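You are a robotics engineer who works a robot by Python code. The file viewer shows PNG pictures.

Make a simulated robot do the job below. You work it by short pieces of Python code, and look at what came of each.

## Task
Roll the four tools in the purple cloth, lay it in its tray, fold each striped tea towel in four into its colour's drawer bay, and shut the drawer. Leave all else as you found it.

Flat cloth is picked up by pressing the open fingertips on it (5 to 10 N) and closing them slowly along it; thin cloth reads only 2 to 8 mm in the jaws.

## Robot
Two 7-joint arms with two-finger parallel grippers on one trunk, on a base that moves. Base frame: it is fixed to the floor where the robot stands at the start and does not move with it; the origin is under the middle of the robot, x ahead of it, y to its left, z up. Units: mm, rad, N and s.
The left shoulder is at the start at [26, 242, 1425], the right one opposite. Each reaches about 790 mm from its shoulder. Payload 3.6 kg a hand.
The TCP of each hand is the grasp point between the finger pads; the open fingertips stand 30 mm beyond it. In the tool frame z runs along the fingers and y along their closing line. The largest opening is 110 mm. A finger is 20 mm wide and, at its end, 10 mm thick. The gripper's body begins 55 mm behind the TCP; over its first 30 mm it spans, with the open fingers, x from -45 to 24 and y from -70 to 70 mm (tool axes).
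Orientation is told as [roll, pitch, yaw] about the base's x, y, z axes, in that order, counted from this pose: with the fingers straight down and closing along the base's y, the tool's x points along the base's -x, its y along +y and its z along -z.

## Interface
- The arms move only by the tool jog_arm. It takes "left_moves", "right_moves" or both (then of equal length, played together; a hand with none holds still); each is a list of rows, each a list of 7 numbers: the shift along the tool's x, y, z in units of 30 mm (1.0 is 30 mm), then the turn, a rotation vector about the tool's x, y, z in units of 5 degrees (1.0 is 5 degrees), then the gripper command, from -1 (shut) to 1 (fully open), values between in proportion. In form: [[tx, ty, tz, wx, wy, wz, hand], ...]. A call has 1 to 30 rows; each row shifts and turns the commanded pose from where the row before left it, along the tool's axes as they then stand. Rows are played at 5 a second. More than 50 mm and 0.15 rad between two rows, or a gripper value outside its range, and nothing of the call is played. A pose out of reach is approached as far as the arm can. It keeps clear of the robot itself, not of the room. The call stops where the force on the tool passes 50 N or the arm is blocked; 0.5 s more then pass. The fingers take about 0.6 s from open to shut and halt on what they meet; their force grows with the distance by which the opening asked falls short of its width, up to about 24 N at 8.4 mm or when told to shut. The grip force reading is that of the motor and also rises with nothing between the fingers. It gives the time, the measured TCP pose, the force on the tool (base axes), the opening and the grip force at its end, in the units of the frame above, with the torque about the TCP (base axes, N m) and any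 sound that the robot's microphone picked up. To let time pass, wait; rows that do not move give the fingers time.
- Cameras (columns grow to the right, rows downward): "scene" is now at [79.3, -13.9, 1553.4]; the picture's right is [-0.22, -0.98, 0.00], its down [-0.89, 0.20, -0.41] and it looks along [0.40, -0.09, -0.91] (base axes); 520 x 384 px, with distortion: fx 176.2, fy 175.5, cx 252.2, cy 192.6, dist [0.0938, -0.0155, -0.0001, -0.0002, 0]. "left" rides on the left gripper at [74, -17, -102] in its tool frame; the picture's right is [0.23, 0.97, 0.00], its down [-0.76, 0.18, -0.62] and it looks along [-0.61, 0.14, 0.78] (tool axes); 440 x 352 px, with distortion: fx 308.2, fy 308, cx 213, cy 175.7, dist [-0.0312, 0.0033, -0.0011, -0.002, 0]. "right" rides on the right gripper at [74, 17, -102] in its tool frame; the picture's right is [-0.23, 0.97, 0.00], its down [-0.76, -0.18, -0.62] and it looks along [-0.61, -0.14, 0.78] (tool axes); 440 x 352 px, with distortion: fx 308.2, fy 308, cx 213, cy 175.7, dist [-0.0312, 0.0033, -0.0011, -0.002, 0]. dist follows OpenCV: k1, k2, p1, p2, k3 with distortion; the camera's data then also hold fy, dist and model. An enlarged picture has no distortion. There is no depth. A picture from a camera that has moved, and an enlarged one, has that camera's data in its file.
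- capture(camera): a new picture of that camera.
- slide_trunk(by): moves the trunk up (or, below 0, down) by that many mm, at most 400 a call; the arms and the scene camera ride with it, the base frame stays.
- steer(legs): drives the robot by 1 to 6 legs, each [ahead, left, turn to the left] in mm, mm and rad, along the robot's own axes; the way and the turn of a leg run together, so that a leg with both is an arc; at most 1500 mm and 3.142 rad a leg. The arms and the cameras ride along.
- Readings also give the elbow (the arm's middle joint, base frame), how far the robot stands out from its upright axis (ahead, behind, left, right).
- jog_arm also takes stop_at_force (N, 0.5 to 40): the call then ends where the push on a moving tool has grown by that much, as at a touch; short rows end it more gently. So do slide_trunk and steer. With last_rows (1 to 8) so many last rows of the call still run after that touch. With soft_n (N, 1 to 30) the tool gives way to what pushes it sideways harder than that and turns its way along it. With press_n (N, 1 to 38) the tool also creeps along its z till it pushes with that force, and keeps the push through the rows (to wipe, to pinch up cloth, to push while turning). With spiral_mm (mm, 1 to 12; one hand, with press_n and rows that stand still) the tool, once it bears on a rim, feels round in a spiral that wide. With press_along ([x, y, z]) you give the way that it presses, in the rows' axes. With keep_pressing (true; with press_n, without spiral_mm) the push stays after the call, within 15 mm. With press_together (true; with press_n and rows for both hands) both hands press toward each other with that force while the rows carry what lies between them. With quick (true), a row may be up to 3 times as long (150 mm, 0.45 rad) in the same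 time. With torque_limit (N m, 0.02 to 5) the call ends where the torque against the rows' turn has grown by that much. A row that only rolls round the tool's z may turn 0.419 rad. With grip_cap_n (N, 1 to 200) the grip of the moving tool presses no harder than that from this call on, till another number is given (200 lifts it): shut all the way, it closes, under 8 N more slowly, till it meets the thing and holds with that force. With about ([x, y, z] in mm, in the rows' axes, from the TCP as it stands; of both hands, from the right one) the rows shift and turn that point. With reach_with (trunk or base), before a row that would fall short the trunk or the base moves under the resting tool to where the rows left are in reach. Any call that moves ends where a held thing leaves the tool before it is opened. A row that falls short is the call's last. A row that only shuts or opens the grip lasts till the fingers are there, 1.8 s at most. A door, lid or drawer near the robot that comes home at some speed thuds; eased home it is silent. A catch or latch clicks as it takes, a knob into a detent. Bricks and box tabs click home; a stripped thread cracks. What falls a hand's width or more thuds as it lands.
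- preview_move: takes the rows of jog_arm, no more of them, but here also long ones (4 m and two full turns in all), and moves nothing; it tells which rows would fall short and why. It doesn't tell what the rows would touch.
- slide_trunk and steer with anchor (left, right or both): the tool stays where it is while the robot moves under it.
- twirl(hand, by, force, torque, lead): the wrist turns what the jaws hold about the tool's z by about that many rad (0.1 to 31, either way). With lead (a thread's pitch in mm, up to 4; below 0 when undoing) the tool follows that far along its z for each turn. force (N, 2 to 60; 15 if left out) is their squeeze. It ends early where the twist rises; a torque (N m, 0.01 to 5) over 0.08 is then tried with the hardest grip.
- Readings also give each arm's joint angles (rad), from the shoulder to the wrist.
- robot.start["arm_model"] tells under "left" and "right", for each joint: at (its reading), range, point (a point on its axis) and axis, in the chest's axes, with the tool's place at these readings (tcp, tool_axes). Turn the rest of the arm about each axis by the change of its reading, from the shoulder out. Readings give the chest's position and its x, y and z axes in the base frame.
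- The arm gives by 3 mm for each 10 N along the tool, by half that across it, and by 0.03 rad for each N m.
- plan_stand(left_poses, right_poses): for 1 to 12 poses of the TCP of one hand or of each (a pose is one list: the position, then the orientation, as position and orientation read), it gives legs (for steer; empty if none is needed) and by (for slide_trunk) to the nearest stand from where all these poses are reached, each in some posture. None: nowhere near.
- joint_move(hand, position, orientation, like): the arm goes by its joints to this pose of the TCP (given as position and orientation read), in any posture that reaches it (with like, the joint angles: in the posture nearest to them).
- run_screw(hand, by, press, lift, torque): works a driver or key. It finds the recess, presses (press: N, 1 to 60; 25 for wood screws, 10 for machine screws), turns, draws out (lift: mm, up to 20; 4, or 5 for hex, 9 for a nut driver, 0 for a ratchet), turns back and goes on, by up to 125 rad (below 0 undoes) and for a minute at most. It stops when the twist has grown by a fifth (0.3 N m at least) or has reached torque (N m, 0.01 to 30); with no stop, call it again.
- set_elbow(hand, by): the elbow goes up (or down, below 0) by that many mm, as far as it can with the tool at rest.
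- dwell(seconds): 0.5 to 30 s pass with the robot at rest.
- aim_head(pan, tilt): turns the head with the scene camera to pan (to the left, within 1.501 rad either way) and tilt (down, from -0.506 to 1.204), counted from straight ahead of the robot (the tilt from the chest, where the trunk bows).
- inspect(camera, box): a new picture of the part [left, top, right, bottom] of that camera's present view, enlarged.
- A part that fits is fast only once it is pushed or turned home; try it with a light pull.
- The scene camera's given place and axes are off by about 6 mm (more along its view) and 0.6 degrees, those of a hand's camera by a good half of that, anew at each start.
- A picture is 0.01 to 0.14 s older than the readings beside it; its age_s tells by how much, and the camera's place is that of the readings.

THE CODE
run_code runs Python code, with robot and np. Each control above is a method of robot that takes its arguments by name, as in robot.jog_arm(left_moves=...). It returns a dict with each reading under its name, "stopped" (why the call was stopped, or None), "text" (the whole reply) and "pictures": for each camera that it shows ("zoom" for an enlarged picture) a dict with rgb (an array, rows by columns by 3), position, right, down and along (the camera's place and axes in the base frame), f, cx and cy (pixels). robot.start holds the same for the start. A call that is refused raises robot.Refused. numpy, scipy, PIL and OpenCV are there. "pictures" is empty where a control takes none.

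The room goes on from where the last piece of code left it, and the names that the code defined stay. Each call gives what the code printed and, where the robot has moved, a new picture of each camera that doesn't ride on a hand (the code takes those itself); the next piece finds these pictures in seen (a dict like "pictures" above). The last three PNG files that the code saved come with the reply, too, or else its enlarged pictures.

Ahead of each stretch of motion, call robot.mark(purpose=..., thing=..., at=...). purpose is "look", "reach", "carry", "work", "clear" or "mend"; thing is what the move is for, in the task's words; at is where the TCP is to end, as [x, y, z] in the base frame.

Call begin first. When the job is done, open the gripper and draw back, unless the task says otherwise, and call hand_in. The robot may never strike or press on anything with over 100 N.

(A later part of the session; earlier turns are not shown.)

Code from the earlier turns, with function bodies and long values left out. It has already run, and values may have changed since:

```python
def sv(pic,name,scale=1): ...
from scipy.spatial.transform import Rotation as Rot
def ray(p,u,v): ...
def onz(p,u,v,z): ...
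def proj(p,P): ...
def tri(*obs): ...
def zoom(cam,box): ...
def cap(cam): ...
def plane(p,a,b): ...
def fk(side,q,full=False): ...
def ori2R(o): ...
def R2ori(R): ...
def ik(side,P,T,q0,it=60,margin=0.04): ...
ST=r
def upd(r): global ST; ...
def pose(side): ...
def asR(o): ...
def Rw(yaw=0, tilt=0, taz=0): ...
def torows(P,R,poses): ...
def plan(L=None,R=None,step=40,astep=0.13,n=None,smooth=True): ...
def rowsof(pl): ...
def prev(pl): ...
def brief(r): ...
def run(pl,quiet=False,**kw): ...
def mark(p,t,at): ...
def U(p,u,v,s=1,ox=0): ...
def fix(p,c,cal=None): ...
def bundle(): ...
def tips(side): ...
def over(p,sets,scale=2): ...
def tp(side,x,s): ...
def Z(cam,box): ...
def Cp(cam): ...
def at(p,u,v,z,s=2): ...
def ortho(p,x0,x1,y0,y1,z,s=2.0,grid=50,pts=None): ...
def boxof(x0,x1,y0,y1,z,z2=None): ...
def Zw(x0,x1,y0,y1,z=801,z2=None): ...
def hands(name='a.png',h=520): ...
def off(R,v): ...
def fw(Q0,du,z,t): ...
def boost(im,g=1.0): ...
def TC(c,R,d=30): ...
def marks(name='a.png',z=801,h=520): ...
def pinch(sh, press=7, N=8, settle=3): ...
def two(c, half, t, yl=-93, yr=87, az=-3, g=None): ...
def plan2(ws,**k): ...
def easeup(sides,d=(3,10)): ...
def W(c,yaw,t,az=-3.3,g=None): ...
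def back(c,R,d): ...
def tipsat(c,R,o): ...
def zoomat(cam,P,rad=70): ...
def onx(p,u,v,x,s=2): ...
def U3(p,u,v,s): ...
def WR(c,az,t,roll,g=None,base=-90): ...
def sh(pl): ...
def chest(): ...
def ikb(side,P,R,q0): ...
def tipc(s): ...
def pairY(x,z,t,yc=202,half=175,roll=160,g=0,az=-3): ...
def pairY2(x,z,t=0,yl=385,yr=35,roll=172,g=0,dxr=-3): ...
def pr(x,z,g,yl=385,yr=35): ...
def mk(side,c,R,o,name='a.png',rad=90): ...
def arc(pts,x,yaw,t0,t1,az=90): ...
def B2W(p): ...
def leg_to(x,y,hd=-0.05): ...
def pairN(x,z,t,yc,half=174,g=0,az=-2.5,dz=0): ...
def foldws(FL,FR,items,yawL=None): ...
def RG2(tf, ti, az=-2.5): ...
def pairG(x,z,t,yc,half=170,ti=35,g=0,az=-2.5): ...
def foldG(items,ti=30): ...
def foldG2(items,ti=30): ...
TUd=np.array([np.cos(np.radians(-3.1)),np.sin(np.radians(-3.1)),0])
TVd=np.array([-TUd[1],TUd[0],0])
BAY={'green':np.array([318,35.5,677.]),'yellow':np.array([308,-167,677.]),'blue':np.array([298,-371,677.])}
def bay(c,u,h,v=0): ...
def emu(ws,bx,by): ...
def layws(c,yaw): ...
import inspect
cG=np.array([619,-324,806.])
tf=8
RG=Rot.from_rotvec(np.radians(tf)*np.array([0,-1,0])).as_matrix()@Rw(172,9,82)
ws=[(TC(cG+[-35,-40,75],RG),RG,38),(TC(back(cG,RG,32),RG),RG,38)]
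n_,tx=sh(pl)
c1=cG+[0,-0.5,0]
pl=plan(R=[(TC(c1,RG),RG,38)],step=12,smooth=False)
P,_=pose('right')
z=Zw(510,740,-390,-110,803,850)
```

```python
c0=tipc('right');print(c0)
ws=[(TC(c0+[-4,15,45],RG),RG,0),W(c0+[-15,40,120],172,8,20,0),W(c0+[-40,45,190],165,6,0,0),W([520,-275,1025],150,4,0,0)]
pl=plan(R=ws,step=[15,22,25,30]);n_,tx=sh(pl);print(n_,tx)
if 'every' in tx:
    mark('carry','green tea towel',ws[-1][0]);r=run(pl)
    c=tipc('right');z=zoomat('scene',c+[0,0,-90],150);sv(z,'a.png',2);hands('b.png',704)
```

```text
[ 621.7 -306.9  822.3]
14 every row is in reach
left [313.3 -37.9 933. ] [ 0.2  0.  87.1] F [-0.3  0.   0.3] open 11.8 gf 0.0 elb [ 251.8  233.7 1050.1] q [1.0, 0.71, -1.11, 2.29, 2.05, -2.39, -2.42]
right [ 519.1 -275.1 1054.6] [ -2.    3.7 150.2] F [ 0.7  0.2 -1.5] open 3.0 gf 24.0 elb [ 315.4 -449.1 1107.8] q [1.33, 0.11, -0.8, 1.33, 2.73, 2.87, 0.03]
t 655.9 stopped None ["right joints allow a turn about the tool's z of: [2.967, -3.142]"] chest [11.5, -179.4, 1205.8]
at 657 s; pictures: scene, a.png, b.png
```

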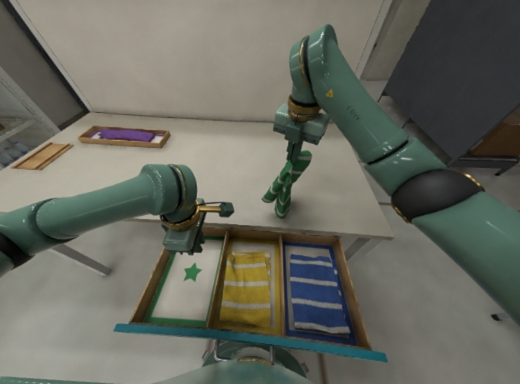

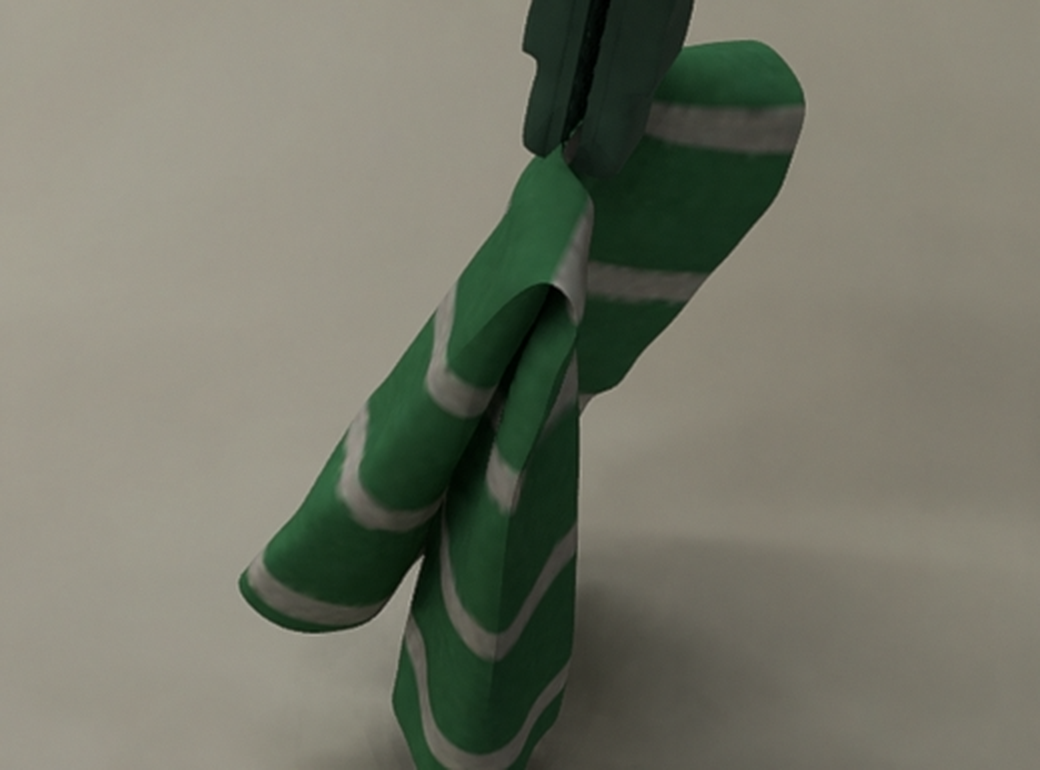

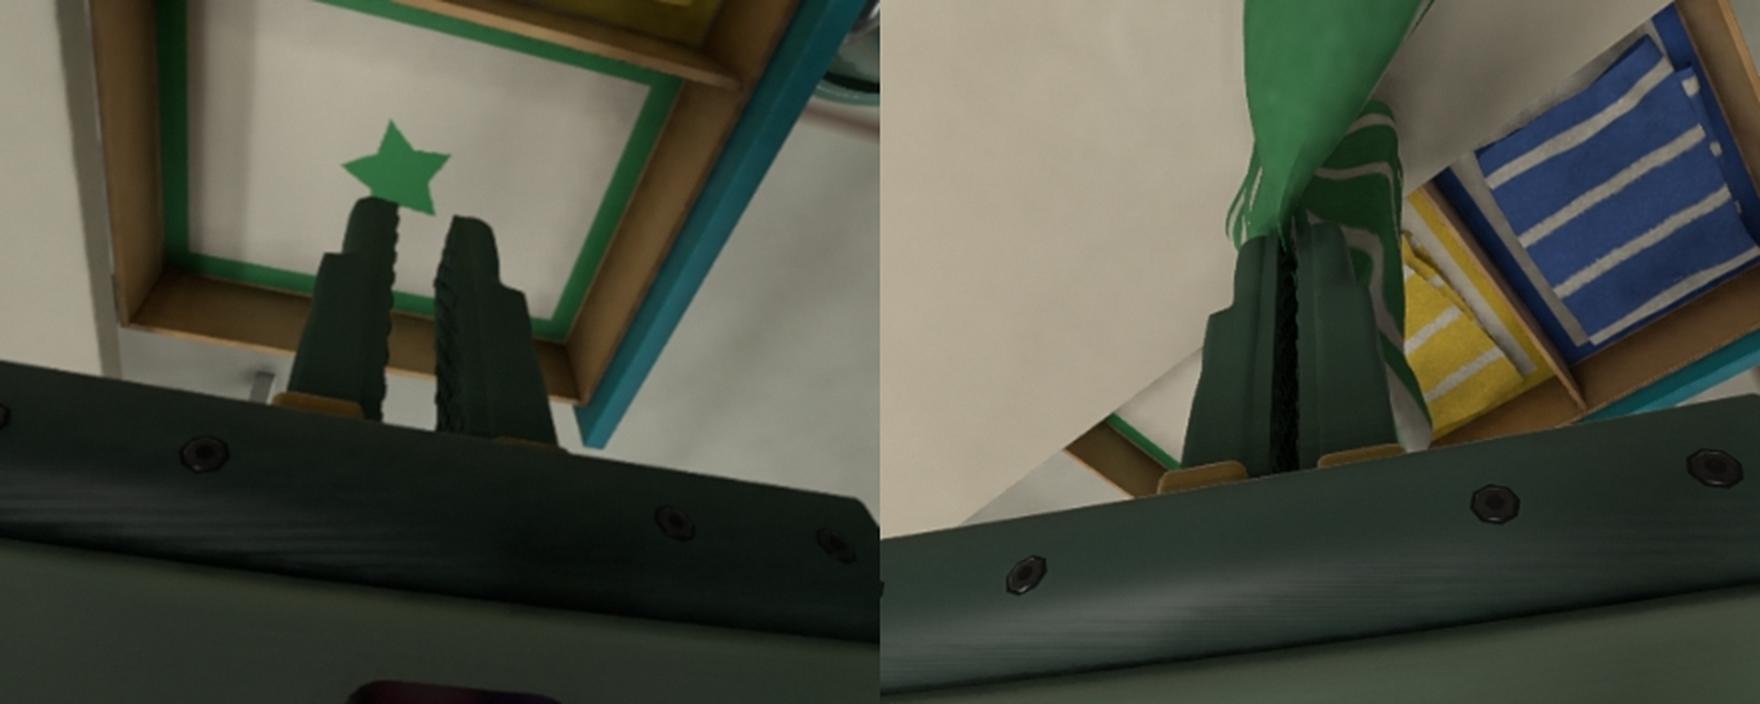

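```python
c=tipc('right');print(c)
z=zoomat('scene',c+[0,0,-120],200);sv(z,'a.png',2)
h=Z('right',[130,0,330,240]);sv(h,'b.png',2)
```

```text
[ 521.3 -275.2 1024.7]
at 658 s; pictures: a.png, b.png
```

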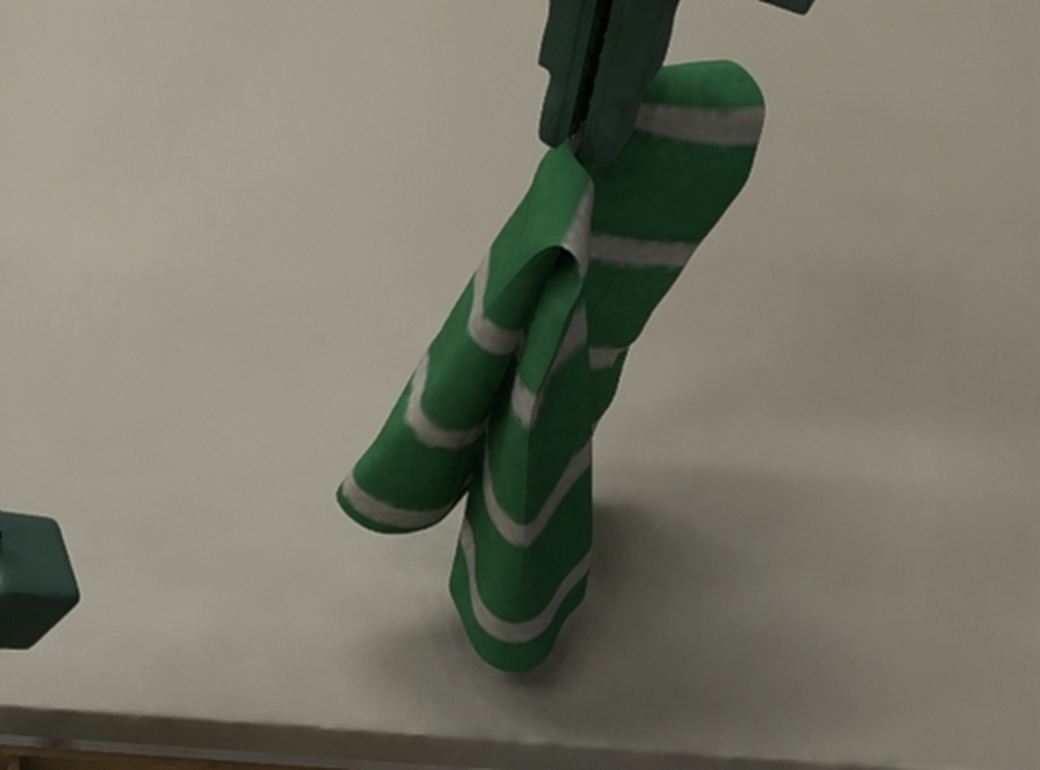

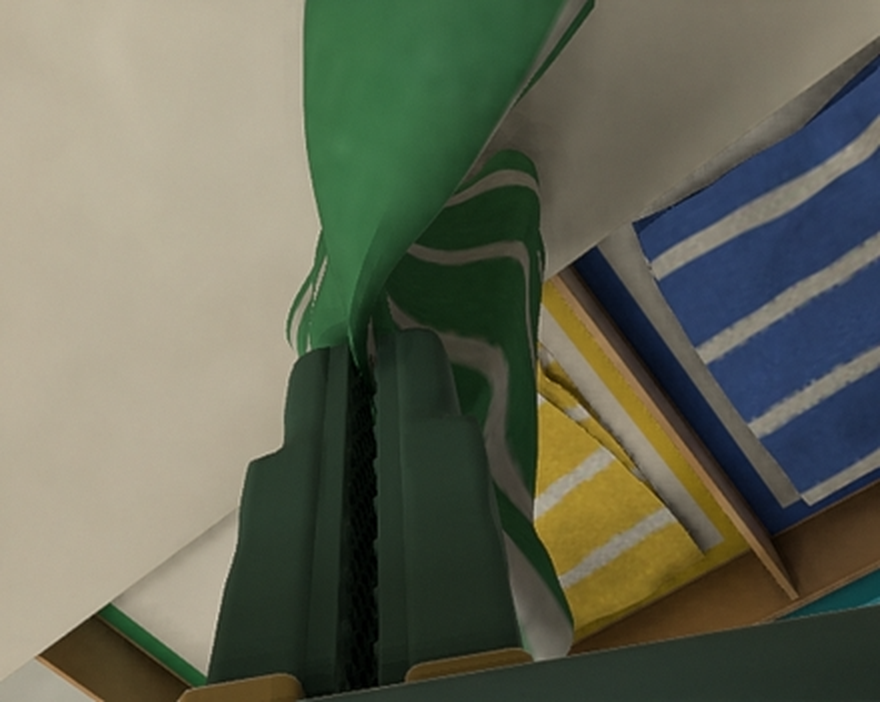

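```python
def rayof(p,u,v,s=2):
    d=np.array(p['along'])+np.array(p['right'])*((u/s-p['cx'])/p['f'])+np.array(p['down'])*((v/s-p['cy'])/p['f']);return np.array(p['position']),d/np.linalg.norm(d)
def sph(p,u,v,c,R):
    o,d=rayof(p,u,v);b=(c-o)@d;q=R*R-(np.sum((c-o)**2)-b*b)
    return None if q<0 else (o+d*(b+np.sqrt(q)))
P,Rm=pose('right')
for nm,uv in (('toptail',(345,500)),('toptail2',(420,525)),('bottail',(515,668))):
    for R_ in (195,210):
        X=sph(z,*uv,c,R_);print(nm,R_,X.round(),(Rm.T@(X-c)).round())
o1,d1=rayof(z,515,668);o2,d2=rayof(h,515,152)
t=np.linalg.lstsq(np.c_[d1,-d2],o2-o1,rcond=None)[0];print(o1+d1*t[0],o2+d2*t[1])
o1,d1=rayof(z,340,495);o2,d2=rayof(h,290,335)
t=np.linalg.lstsq(np.c_[d1,-d2],o2-o1,rcond=None)[0];print(o1+d1*t[0],o2+d2*t[1])
print(ST['robot x, y, heading'],{k:v for k,v in ST.items() if 'stand' in k})
```

```text
toptail 195 [ 516. -208.  842.] [-50. -49. 182.]
toptail 210 [ 529. -209.  826.] [-39. -54. 199.]
toptail2 195 [ 511. -239.  833.] [-40. -20. 190.]
toptail2 210 [ 523. -240.  818.] [-29. -24. 207.]
bottail 195 [ 433. -268.  851.] [-91.  44. 167.]
bottail 210 [ 448. -272.  828.] [-78.  41. 191.]
[ 481.3 -281.7  774.8] [ 477.4 -294.1  774.5]
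[ 502.5 -205.   862. ] [ 502.6 -204.8  862. ]
[-33.7, -176.0, -0.045] {'stands out': [634.0, 326.0, 498.0, 330.0]}
at 658 s; pictures: none, as the robot has not moved
```

```python
def gws(yaw=267):
    return [W(bay('green',70,222),yaw,10,-3,0),W(bay('green',115,212),yaw,15,-3,0),W(bay('green',108,192),yaw,15,-3,0),W(bay('green',55,172),yaw,12,-3,0),W(bay('green',-30,112),yaw,6,-3,0),W(bay('green',-85,52),yaw,0,-3,0),W(bay('green',-104,24),yaw,0,-3,0),W(bay('green',-112,20),yaw,0,-3,0),W(bay('green',-105,125),yaw,0,-3,0)]
for by in (100,150,200,240):
    bx=-33.7+(by+176)*0.054
    pre=[W([430,-290,1025],190,4,0,0)]
    w0=emu([W(bay('green',25,300),267,8,-3,0)],bx,by)
    ws=pre+w0+emu(gws(),bx,by)
    pl=plan(R=ws,step=150,astep=0.5,smooth=False)
    print(by,round(bx),w0[0][0].round(),sh(pl))
```

```text
100 -19 [ 324. -242. 1007.] (14, 'right hand would fall short: row 1, 2, 3, 4, 5 (row 1: joint 5, 6 at its end; short by 21.0 mm and 0.157 rad; the last pose is in reach with the trunk moved by 50.0 mm)')
150 -16 [ 321. -292. 1007.] (14, 'right hand would fall short: row 1, 2, 3, 4, 5 (row 1: joint 5, 6 at its end; short by 21.0 mm and 0.157 rad; other posture ok)')
200 -13 [ 318. -342. 1007.] (14, 'right hand would fall short: row 1, 2, 3, 4, 5, 6 (row 1: joint 5, 6 at its end; short by 21.0 mm and 0.157 rad; other posture ok)')
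240 -11 [ 316. -382. 1007.] (14, 'right hand would fall short: row 1, 2, 3, 4, 5, 6 (row 1: joint 5, 6 at its end; short by 21.0 mm and 0.157 rad; other posture ok)')
at 658 s; pictures: scene
```

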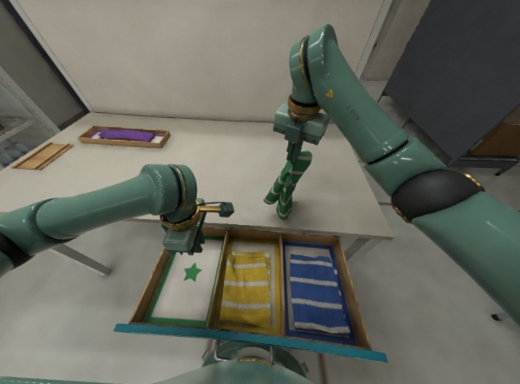

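```python
for by in (100,150,200):
  bx=-33.7+(by+176)*0.054
  for t in (14,20):
    pre=[W([440,-280,1018],185,t,0,0),W([385,-285,985],225,t,0,0)]
    w0=emu([W(bay('green',45,280),267,t,-3,0)],bx,by)
    ws=pre+w0+emu(gws(),bx,by)
    pl=plan(R=ws,step=150,astep=0.4,smooth=False)
    print(by,round(bx),t,w0[0][0].round(),sh(pl))
```

```text
100 -19 14 [ 341. -243.  986.] (15, 'every row is in reach')
100 -19 20 [ 338. -242.  985.] (15, 'every row is in reach')
150 -16 14 [ 338. -293.  986.] (15, 'every row is in reach')
150 -16 20 [ 335. -292.  985.] (15, 'every row is in reach')
200 -13 14 [ 335. -343.  986.] (15, 'every row is in reach')
200 -13 20 [ 332. -342.  985.] (15, 'every row is in reach')
at 658 s; pictures: scene
```

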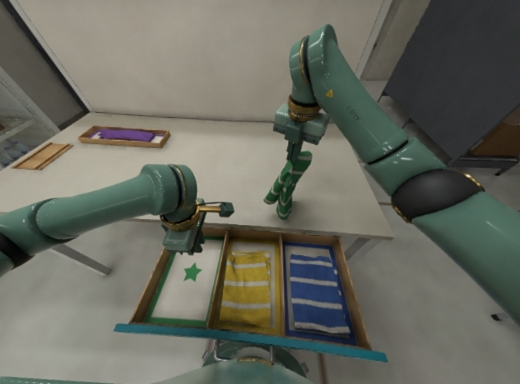

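```python
by=200;bx=-33.7+(by+176)*0.054
pre=[W([445,-282,1020],183,16,0,0),W([378,-305,995],225,17,0,0)]
w0=emu([W(bay('green',40,296),267,16,-3,0)],bx,by)
pl=plan(R=pre+w0,step=25,astep=0.11);n_,tx=sh(pl);print(n_,tx)
print(sh(plan(R=pre+w0+emu(gws(),bx,by),step=150,astep=0.4,smooth=False)))
if 'every' in tx:
    mark('carry','green tea towel',W(bay('green',40,296),267,16,-3,0)[0]);r=run(pl)
    c=tipc('right');z=zoomat('scene',c+[0,0,-110],200);sv(z,'a.png',2);hands('b.png',704)
```

```text
20 every row is in reach
(15, 'every row is in reach')
left [313.2 -38.  933.2] [ 0.2  0.  87. ] F [-0.3  0.   0. ] open 11.8 gf 0.0 elb [ 251.4  233.8 1050.8] q [1.0, 0.71, -1.11, 2.29, 2.06, -2.39, -2.42]
right [ 327.7 -342.1 1002.1] [ 15.8   0.3 -93.3] F [ 0.6 -0.3 -0.2] open 2.9 gf 24.2 elb [ 232.8 -593.  1051.9] q [1.03, 0.61, -0.95, 2.41, 2.88, 2.84, -1.42]
t 662.5 stopped None ["right joints allow a turn about the tool's z of: [4.363, -1.571]"] chest [11.5, -179.5, 1205.7]
at 664 s; pictures: scene, a.png, b.png
```

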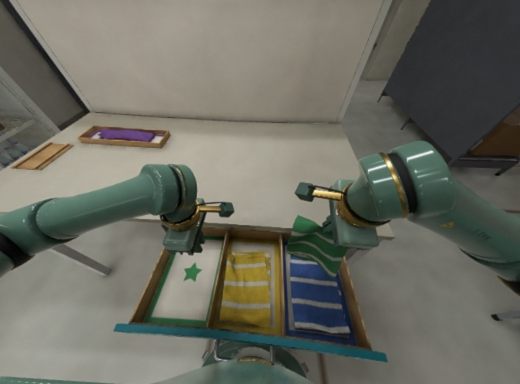

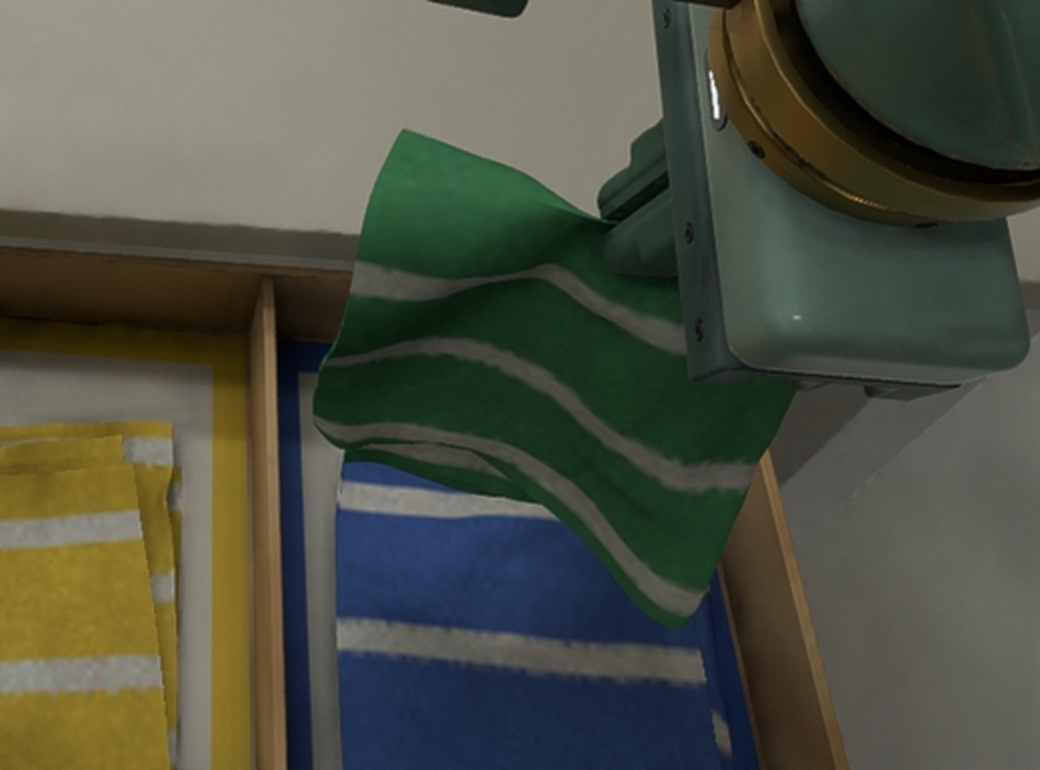

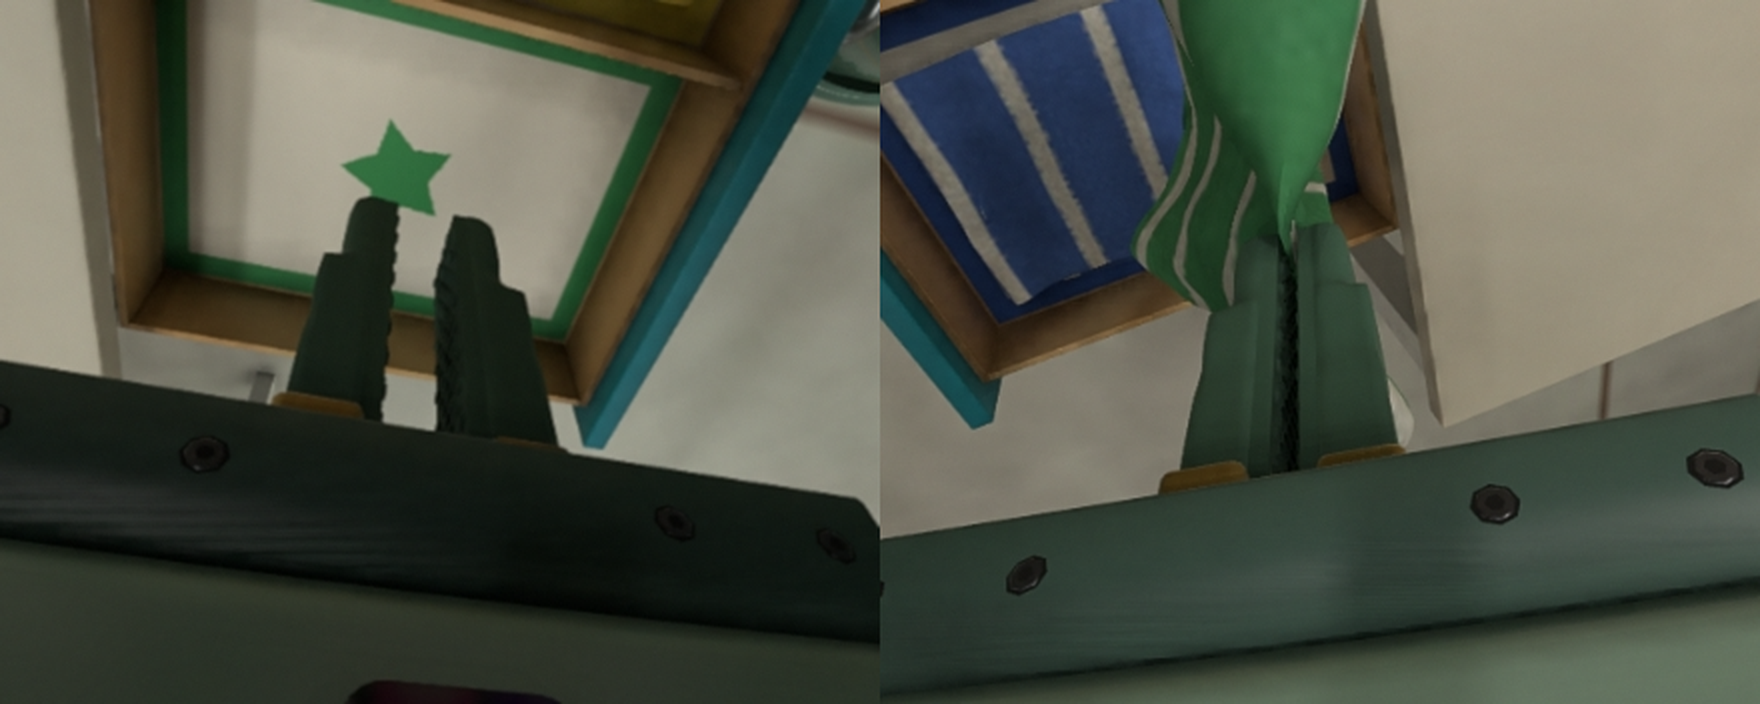

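```python
lg=leg_to(bx,by,-0.05);print(lg)
r=upd(robot.steer(legs=[lg]));brief(r);print(ST['robot x, y, heading'])
c=tipc('right');print(c,bay('green',40,296))
z=zoomat('scene',c+[0,0,-150],230);sv(z,'a.png',2);hands('b.png',704)
```

```text
[3, 377, -0.005]
left [337.7 333.4 934.6] [ 0.2 -0.1 86.6] F [-0.2  0.1  0. ] open 11.8 gf 0.1 elb [ 280.2  605.9 1050.7] q [1.0, 0.71, -1.11, 2.29, 2.06, -2.39, -2.42]
right [ 349.5   30.6 1002.2] [ 15.9   0.1 -93.5] F [-0.7 -0.4 -0.7] open 2.9 gf 24.0 elb [ 254.4 -220.3 1052.1] q [1.04, 0.61, -0.95, 2.41, 2.88, 2.84, -1.43]
t 667.1 stopped None [] chest [33.8, 195.1, 1206.3]
[-16.3, 200.5, -0.054]
[357.7  30.2 973.3] [357.9  33.3 973. ]
at 668 s; pictures: scene, a.png, b.png
```

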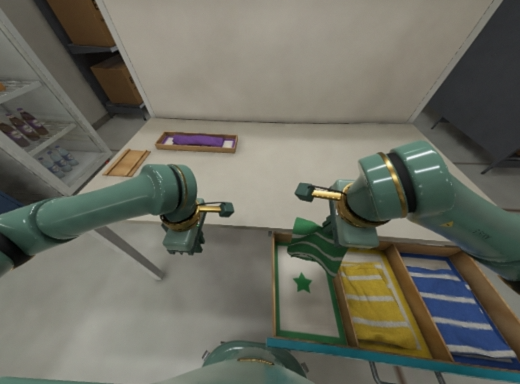

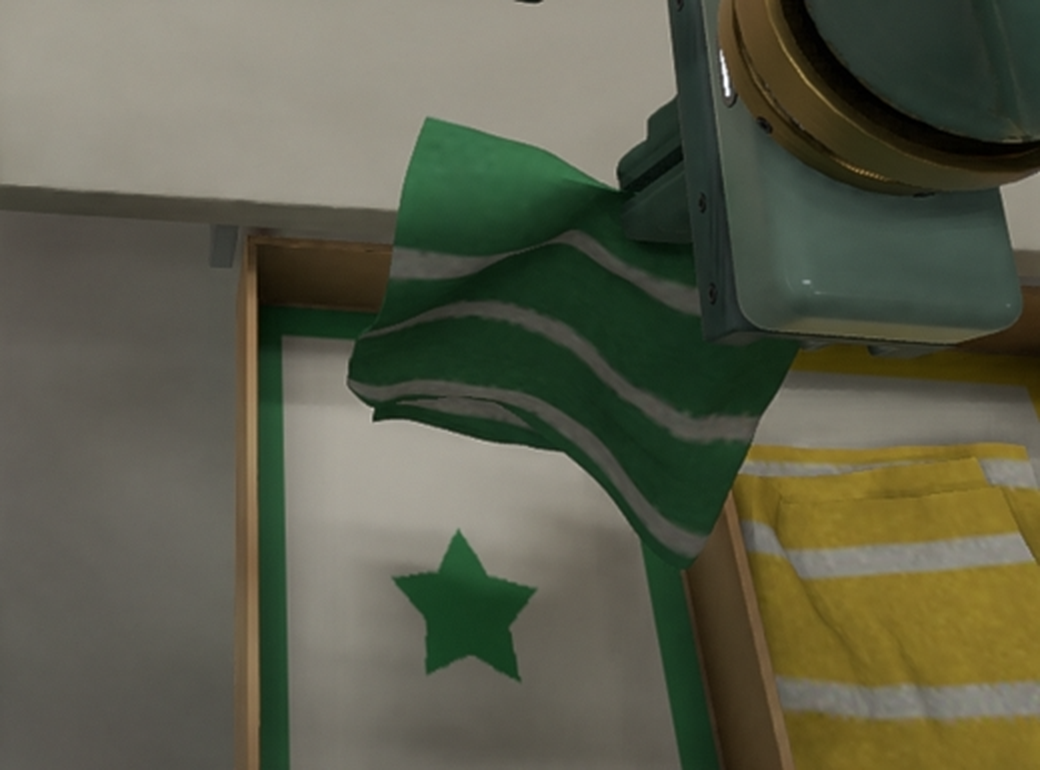

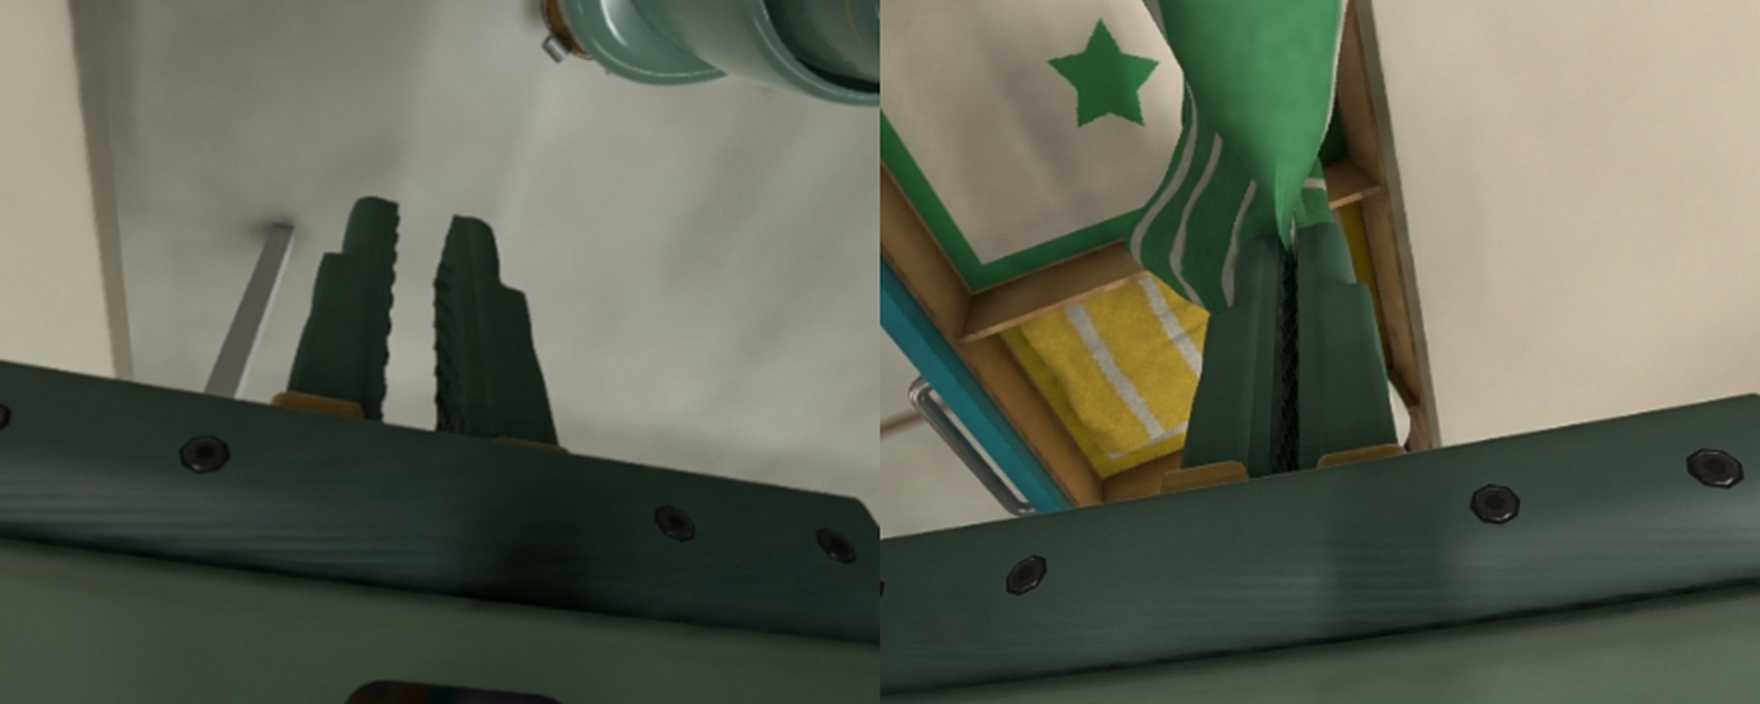

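```python
hr=Cp('right')
print('star',at(z,466,608,677),onz(hr,(1103-880)/2,76/2,677),BAY['green'])
print(tri(U(z,466,608,2),U(hr,1103,76,2,880)))
def uvh(X,c='green'):
    d=X-BAY[c];return np.array([d@TUd,d@TVd,d[2]]).round()
X,e=tri(U(z,688,565,2),U(hr,1135,255,2,880));print('near half tube corner',uvh(X),e,np.linalg.norm(X-c))
for nm,uv in (('left corner a',(350,380)),('left corner b',(374,418)),('mid',(560,450))):
    for R_ in (190,210):
        X=sph(z,*uv,c,R_);print(nm,R_,uvh(X))
print(uvh(c))
for uv,zz in (((257,305),677),((262,760),677),((245,240),738),((735,490),738),((787,760),738),((688,575),677)): print(uv,uvh(at(z,*uv,zz)))
```

```text
star [319.1  33.  677. ] [314.4  34.2 677. ] [318.   35.5 677. ]
(array([315.3,  36.7, 691.6]), [0.2, 0.2])
near half tube corner [-15. -56. 136.] [2.7, 2.7] 177.55033598906311
left corner a 190 [ 52.  63. 119.]
left corner a 210 [61. 60. 97.]
left corner b 190 [ 39.  53. 115.]
left corner b 210 [47. 50. 93.]
mid 190 [ 34. -22. 107.]
mid 210 [ 42. -28.  88.]
[ 40.  -3. 296.]
(257, 305) [140.  90.   0.]
(262, 760) [-65.  89.   0.]
(245, 240) [144. 102.  61.]
(735, 490) [  41. -108.   61.]
(787, 760) [ -60. -105.   61.]
(688, 575) [  23. -104.    0.]
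at 669 s; pictures: none, as the robot has not moved
```

```python
ws=[W(bay('green',70,235,5),267,16,-3,0),W(bay('green',110,203,5),267,16,-3,0)]
pl=plan(R=ws,step=[20,12]);n_,tx=sh(pl);print(n_,tx)
if 'every' in tx:
    mark('carry','green tea towel',W(bay('green',-104,24,5),267,0,-3,0)[0]);r=run(pl)
    c=tipc('right');z=zoomat('scene',c+[0,0,-130],190);sv(z,'a.png',2);hands('b.png',704)
```

```text
9 every row is in reach
left [337.9 333.6 934.5] [ 0.2 -0.1 86.6] F [ 0.2  1.1 -0.3] open 11.8 gf 0.1 elb [ 279.5  607.5 1047.1] q [1.0, 0.71, -1.11, 2.3, 2.06, -2.39, -2.41]
right [420.6  35.2 909.1] [ 16.1   0.  -93.1] F [ 0.5 -0.7 -0.6] open 2.9 gf 23.9 elb [ 206.3 -165.9  967. ] q [0.69, 0.43, -0.77, 2.08, 2.69, 2.51, -1.62]
t 671.6 stopped None ["right joints allow a turn about the tool's z of: [5.236, -1.571]"] chest [34.1, 195.3, 1204.2]
at 672 s; pictures: scene, a.png, b.png
```

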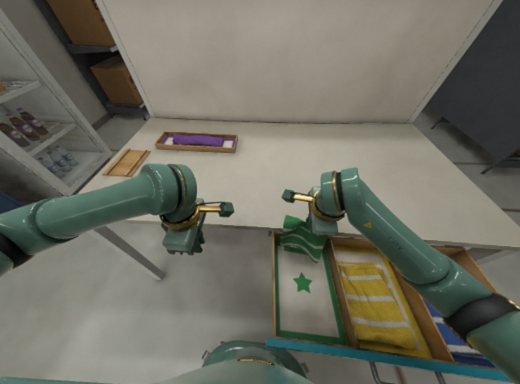

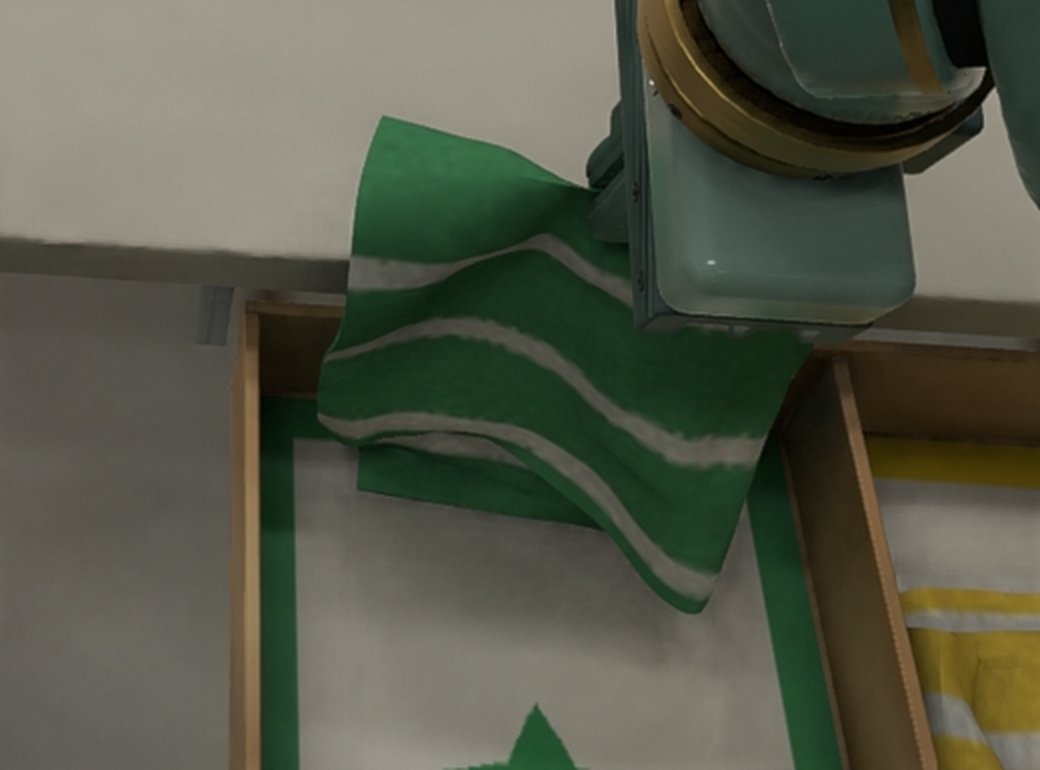

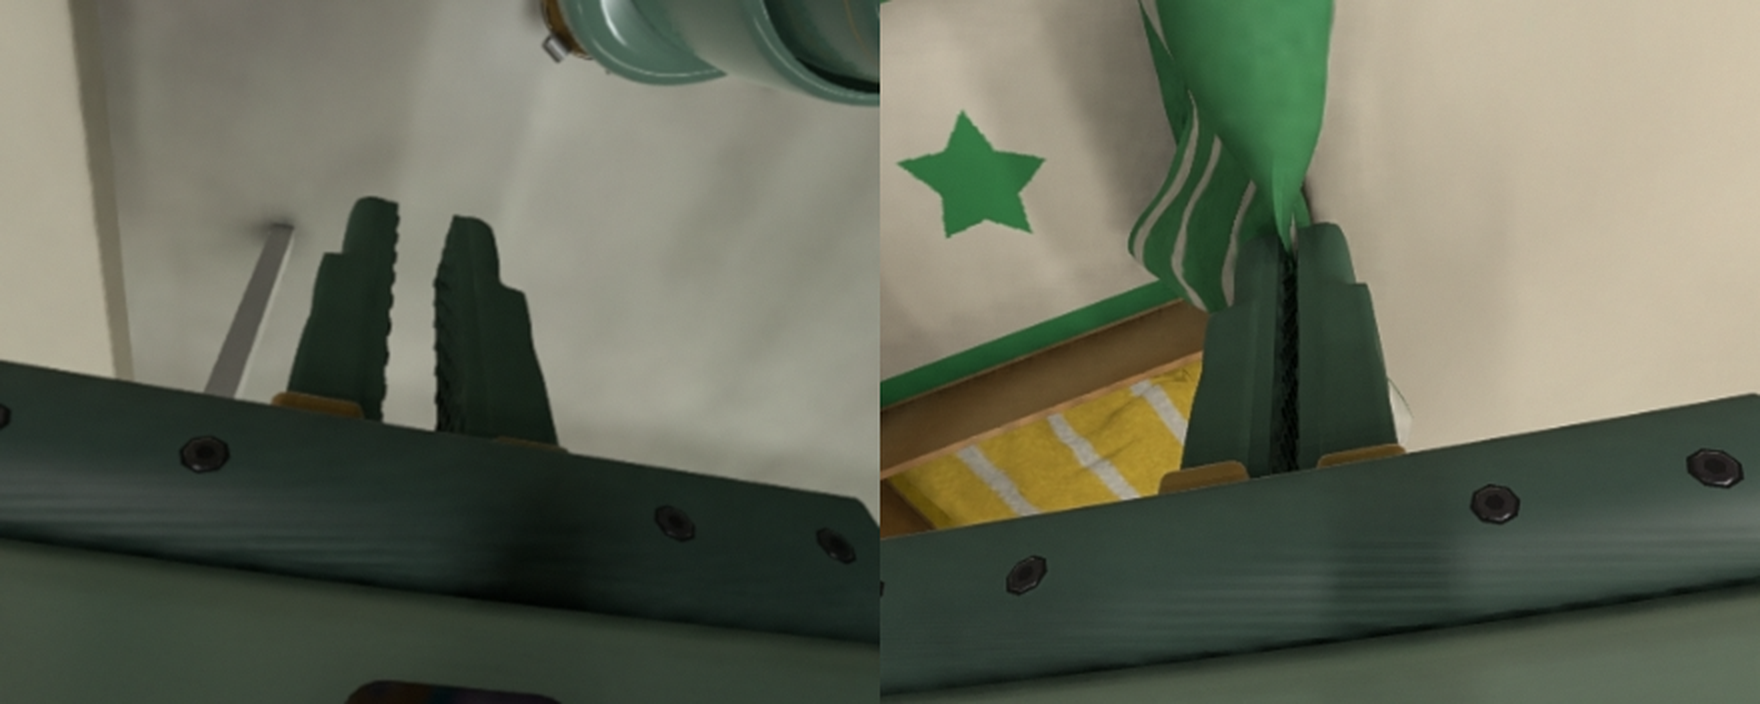

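```python
hr=Cp('right');print(uvh(c))
for uv in ((358,488),(480,510),(598,526)):
    print(uv,[ (uvh(at(z,*uv,zz)), round(np.linalg.norm(at(z,*uv,zz)-c))) for zz in (678,690)])
X,e=tri(U(z,697,610,2),U(hr,1131,252,2,880));print('near half tube corner',uvh(X),e,np.linalg.norm(X-c))
z2=Z('scene',[275,235,335,275]);sv(z2,'a.png',2)
h=Z('right',[80,0,260,170]);sv(h,'b.png',2)
```

```text
[111.   5. 203.]
(358, 488) [(array([106.,  55.,   1.]), 208), (array([101.,  57.,  13.]), 197)]
(480, 510) [(array([101.,  11.,   1.]), 203), (array([96., 14., 13.]), 191)]
(598, 526) [(array([ 98., -30.,   1.]), 206), (array([ 93., -27.,  13.]), 194)]
near half tube corner [ 54. -47.  45.] [0.3, 0.3] 176.182610390591
at 672 s; pictures: a.png, b.png
```

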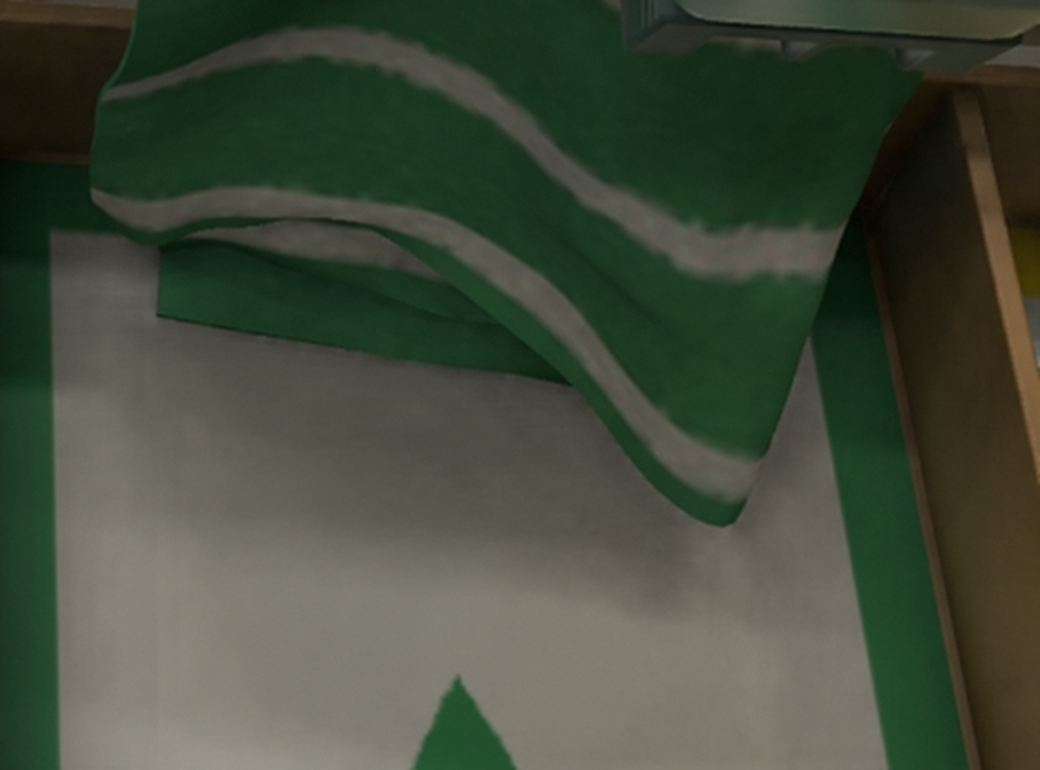

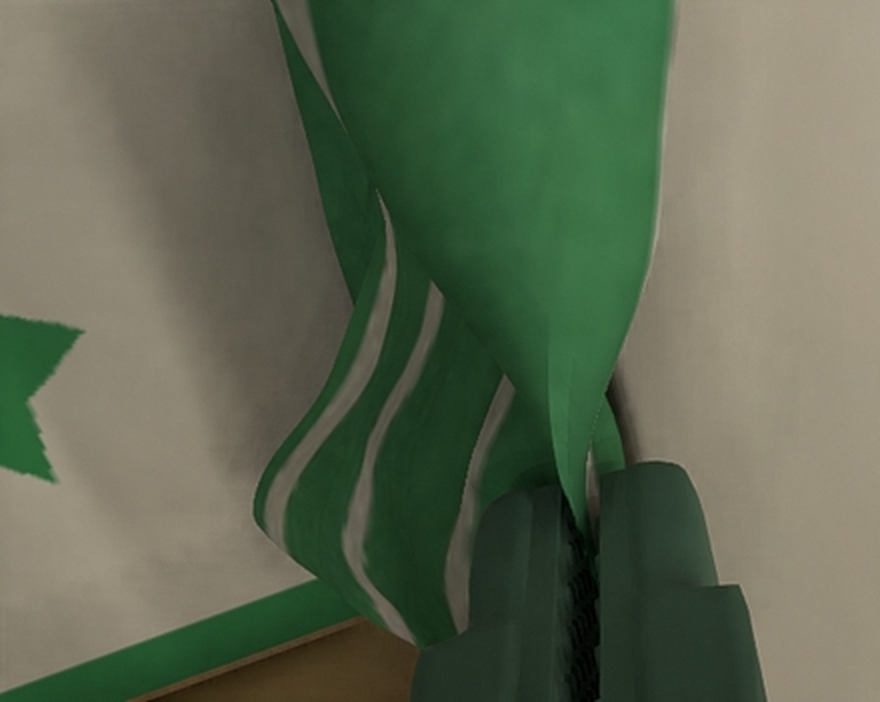

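```python
ws=[W(bay('green',80,210,3),267,16,-3,0),W(bay('green',62,192,2),267,15,-3,0),W(bay('green',36,164,2),267,13,-3,0)]
pl=plan(R=ws,step=[11,9,10]);n_,tx=sh(pl);print(n_,tx)
if 'every' in tx:
    r=run(pl)
    c=tipc('right');z=zoomat('scene',c+[20,0,-110],190);sv(z,'a.png',2);hands('b.png',704)
```

```text
10 every row is in reach
left [337.7 333.6 934.6] [ 0.2 -0.1 86.6] F [-0.1  0.5  0.5] open 11.8 gf 0.0 elb [ 279.5  607.5 1047.1] q [1.0, 0.71, -1.11, 2.3, 2.06, -2.39, -2.41]
right [345.   36.3 870.1] [ 13.2  -0.1 -93. ] F [-0.2 -0.3 -0.4] open 2.9 gf 23.7 elb [ 154.2 -185.2  945.2] q [0.5, 0.5, -0.82, 2.25, 2.63, 2.5, -1.54]
t 674.0 stopped None ["right joints allow a turn about the tool's z of: [3.84, -1.745]"] chest [33.8, 195.2, 1204.2]
at 675 s; pictures: scene, a.png, b.png
```

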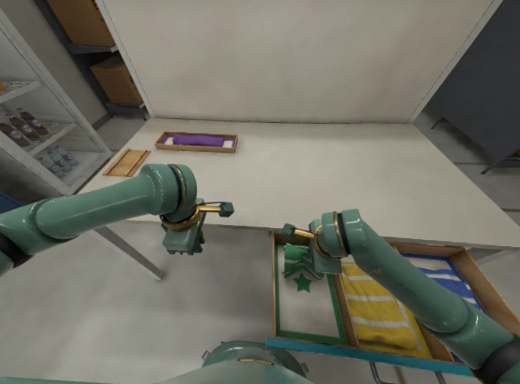

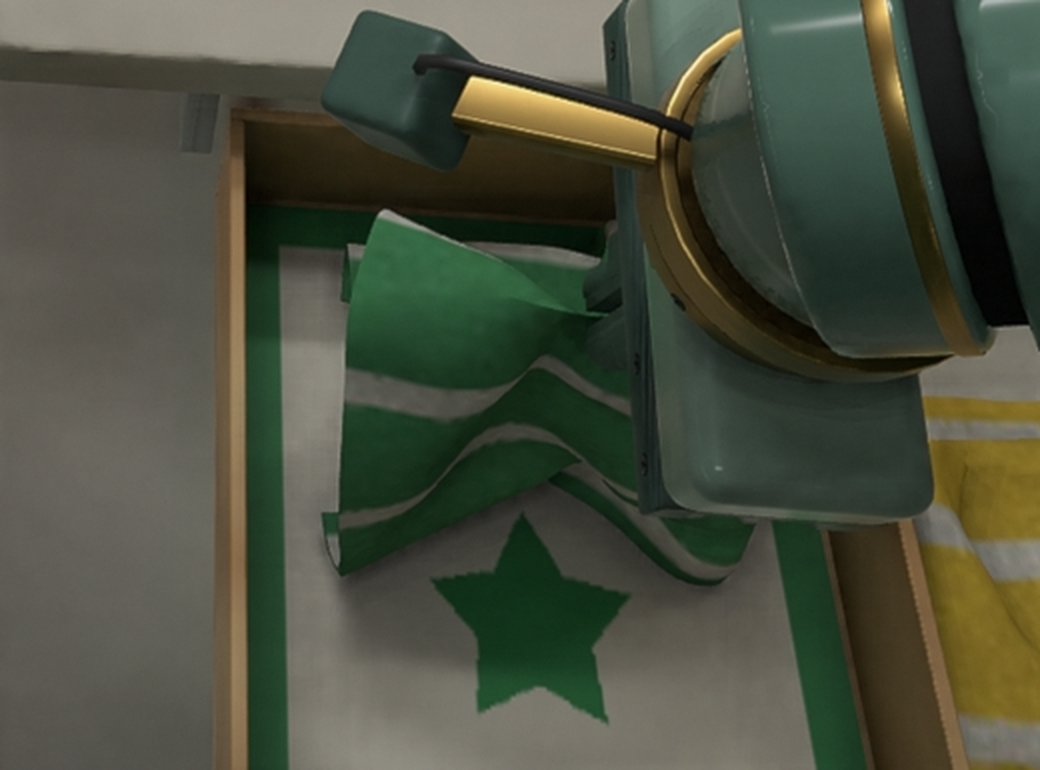

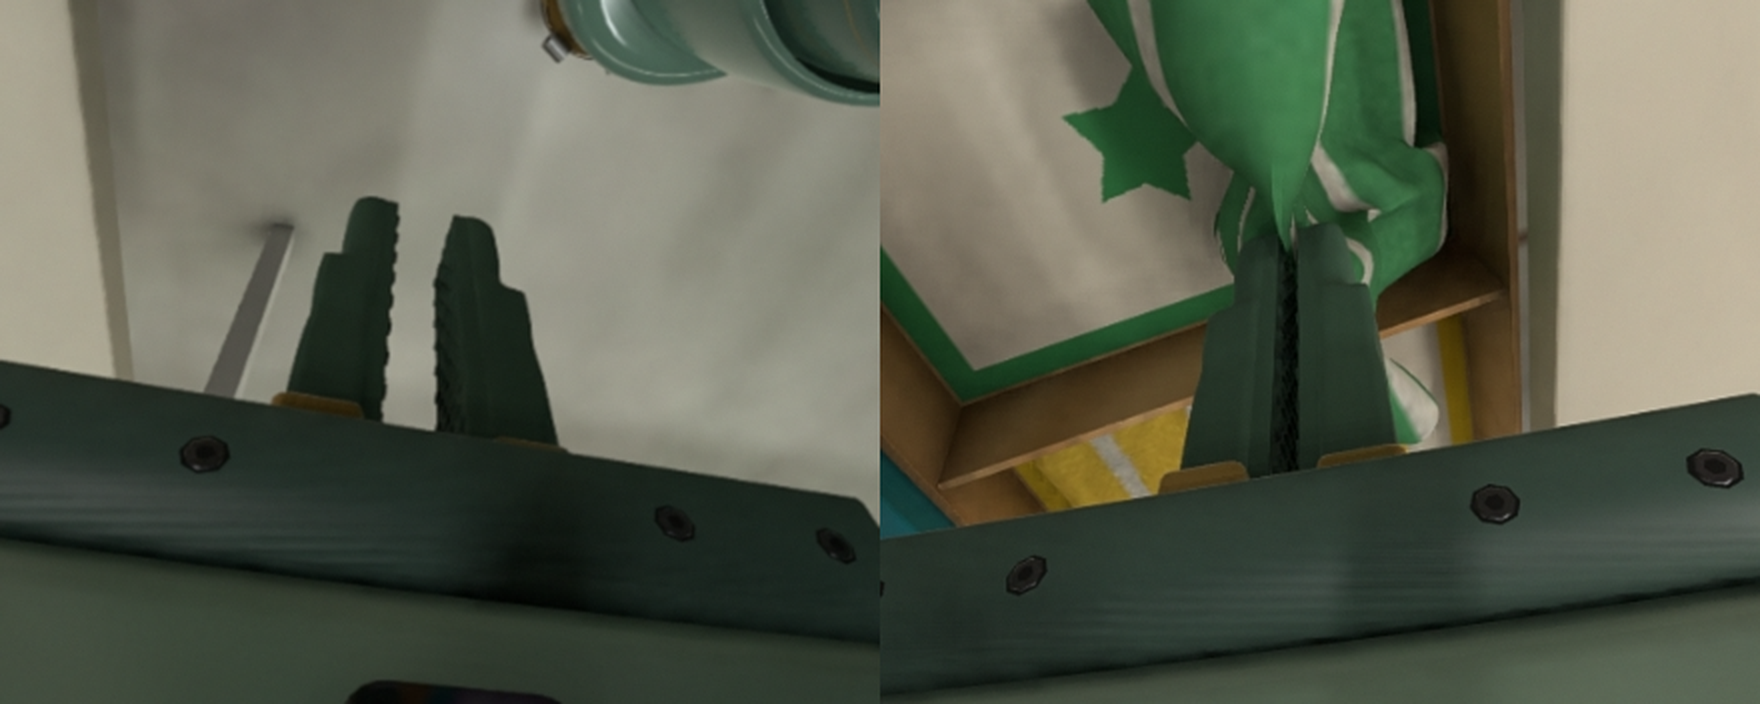

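```python
z2=Z('scene',[275,240,330,290]);sv(z2,'a.png',2)
h=Z('right',[90,0,310,170]);sv(h,'b.png',2)
for uv in ((343,574),(322,515),(553,482),(710,583),(347,245),(345,303),(520,243)): print(uv,uvh(at(z,*uv,680)))
```

```text
(343, 574) [10. 59.  3.]
(322, 515) [28. 65.  3.]
(553, 482) [ 45. -13.   3.]
(710, 583) [ 16. -61.   3.]
(347, 245) [125.  53.   3.]
(345, 303) [102.  55.   3.]
(520, 243) [130. -10.   3.]
at 675 s; pictures: a.png, b.png
```

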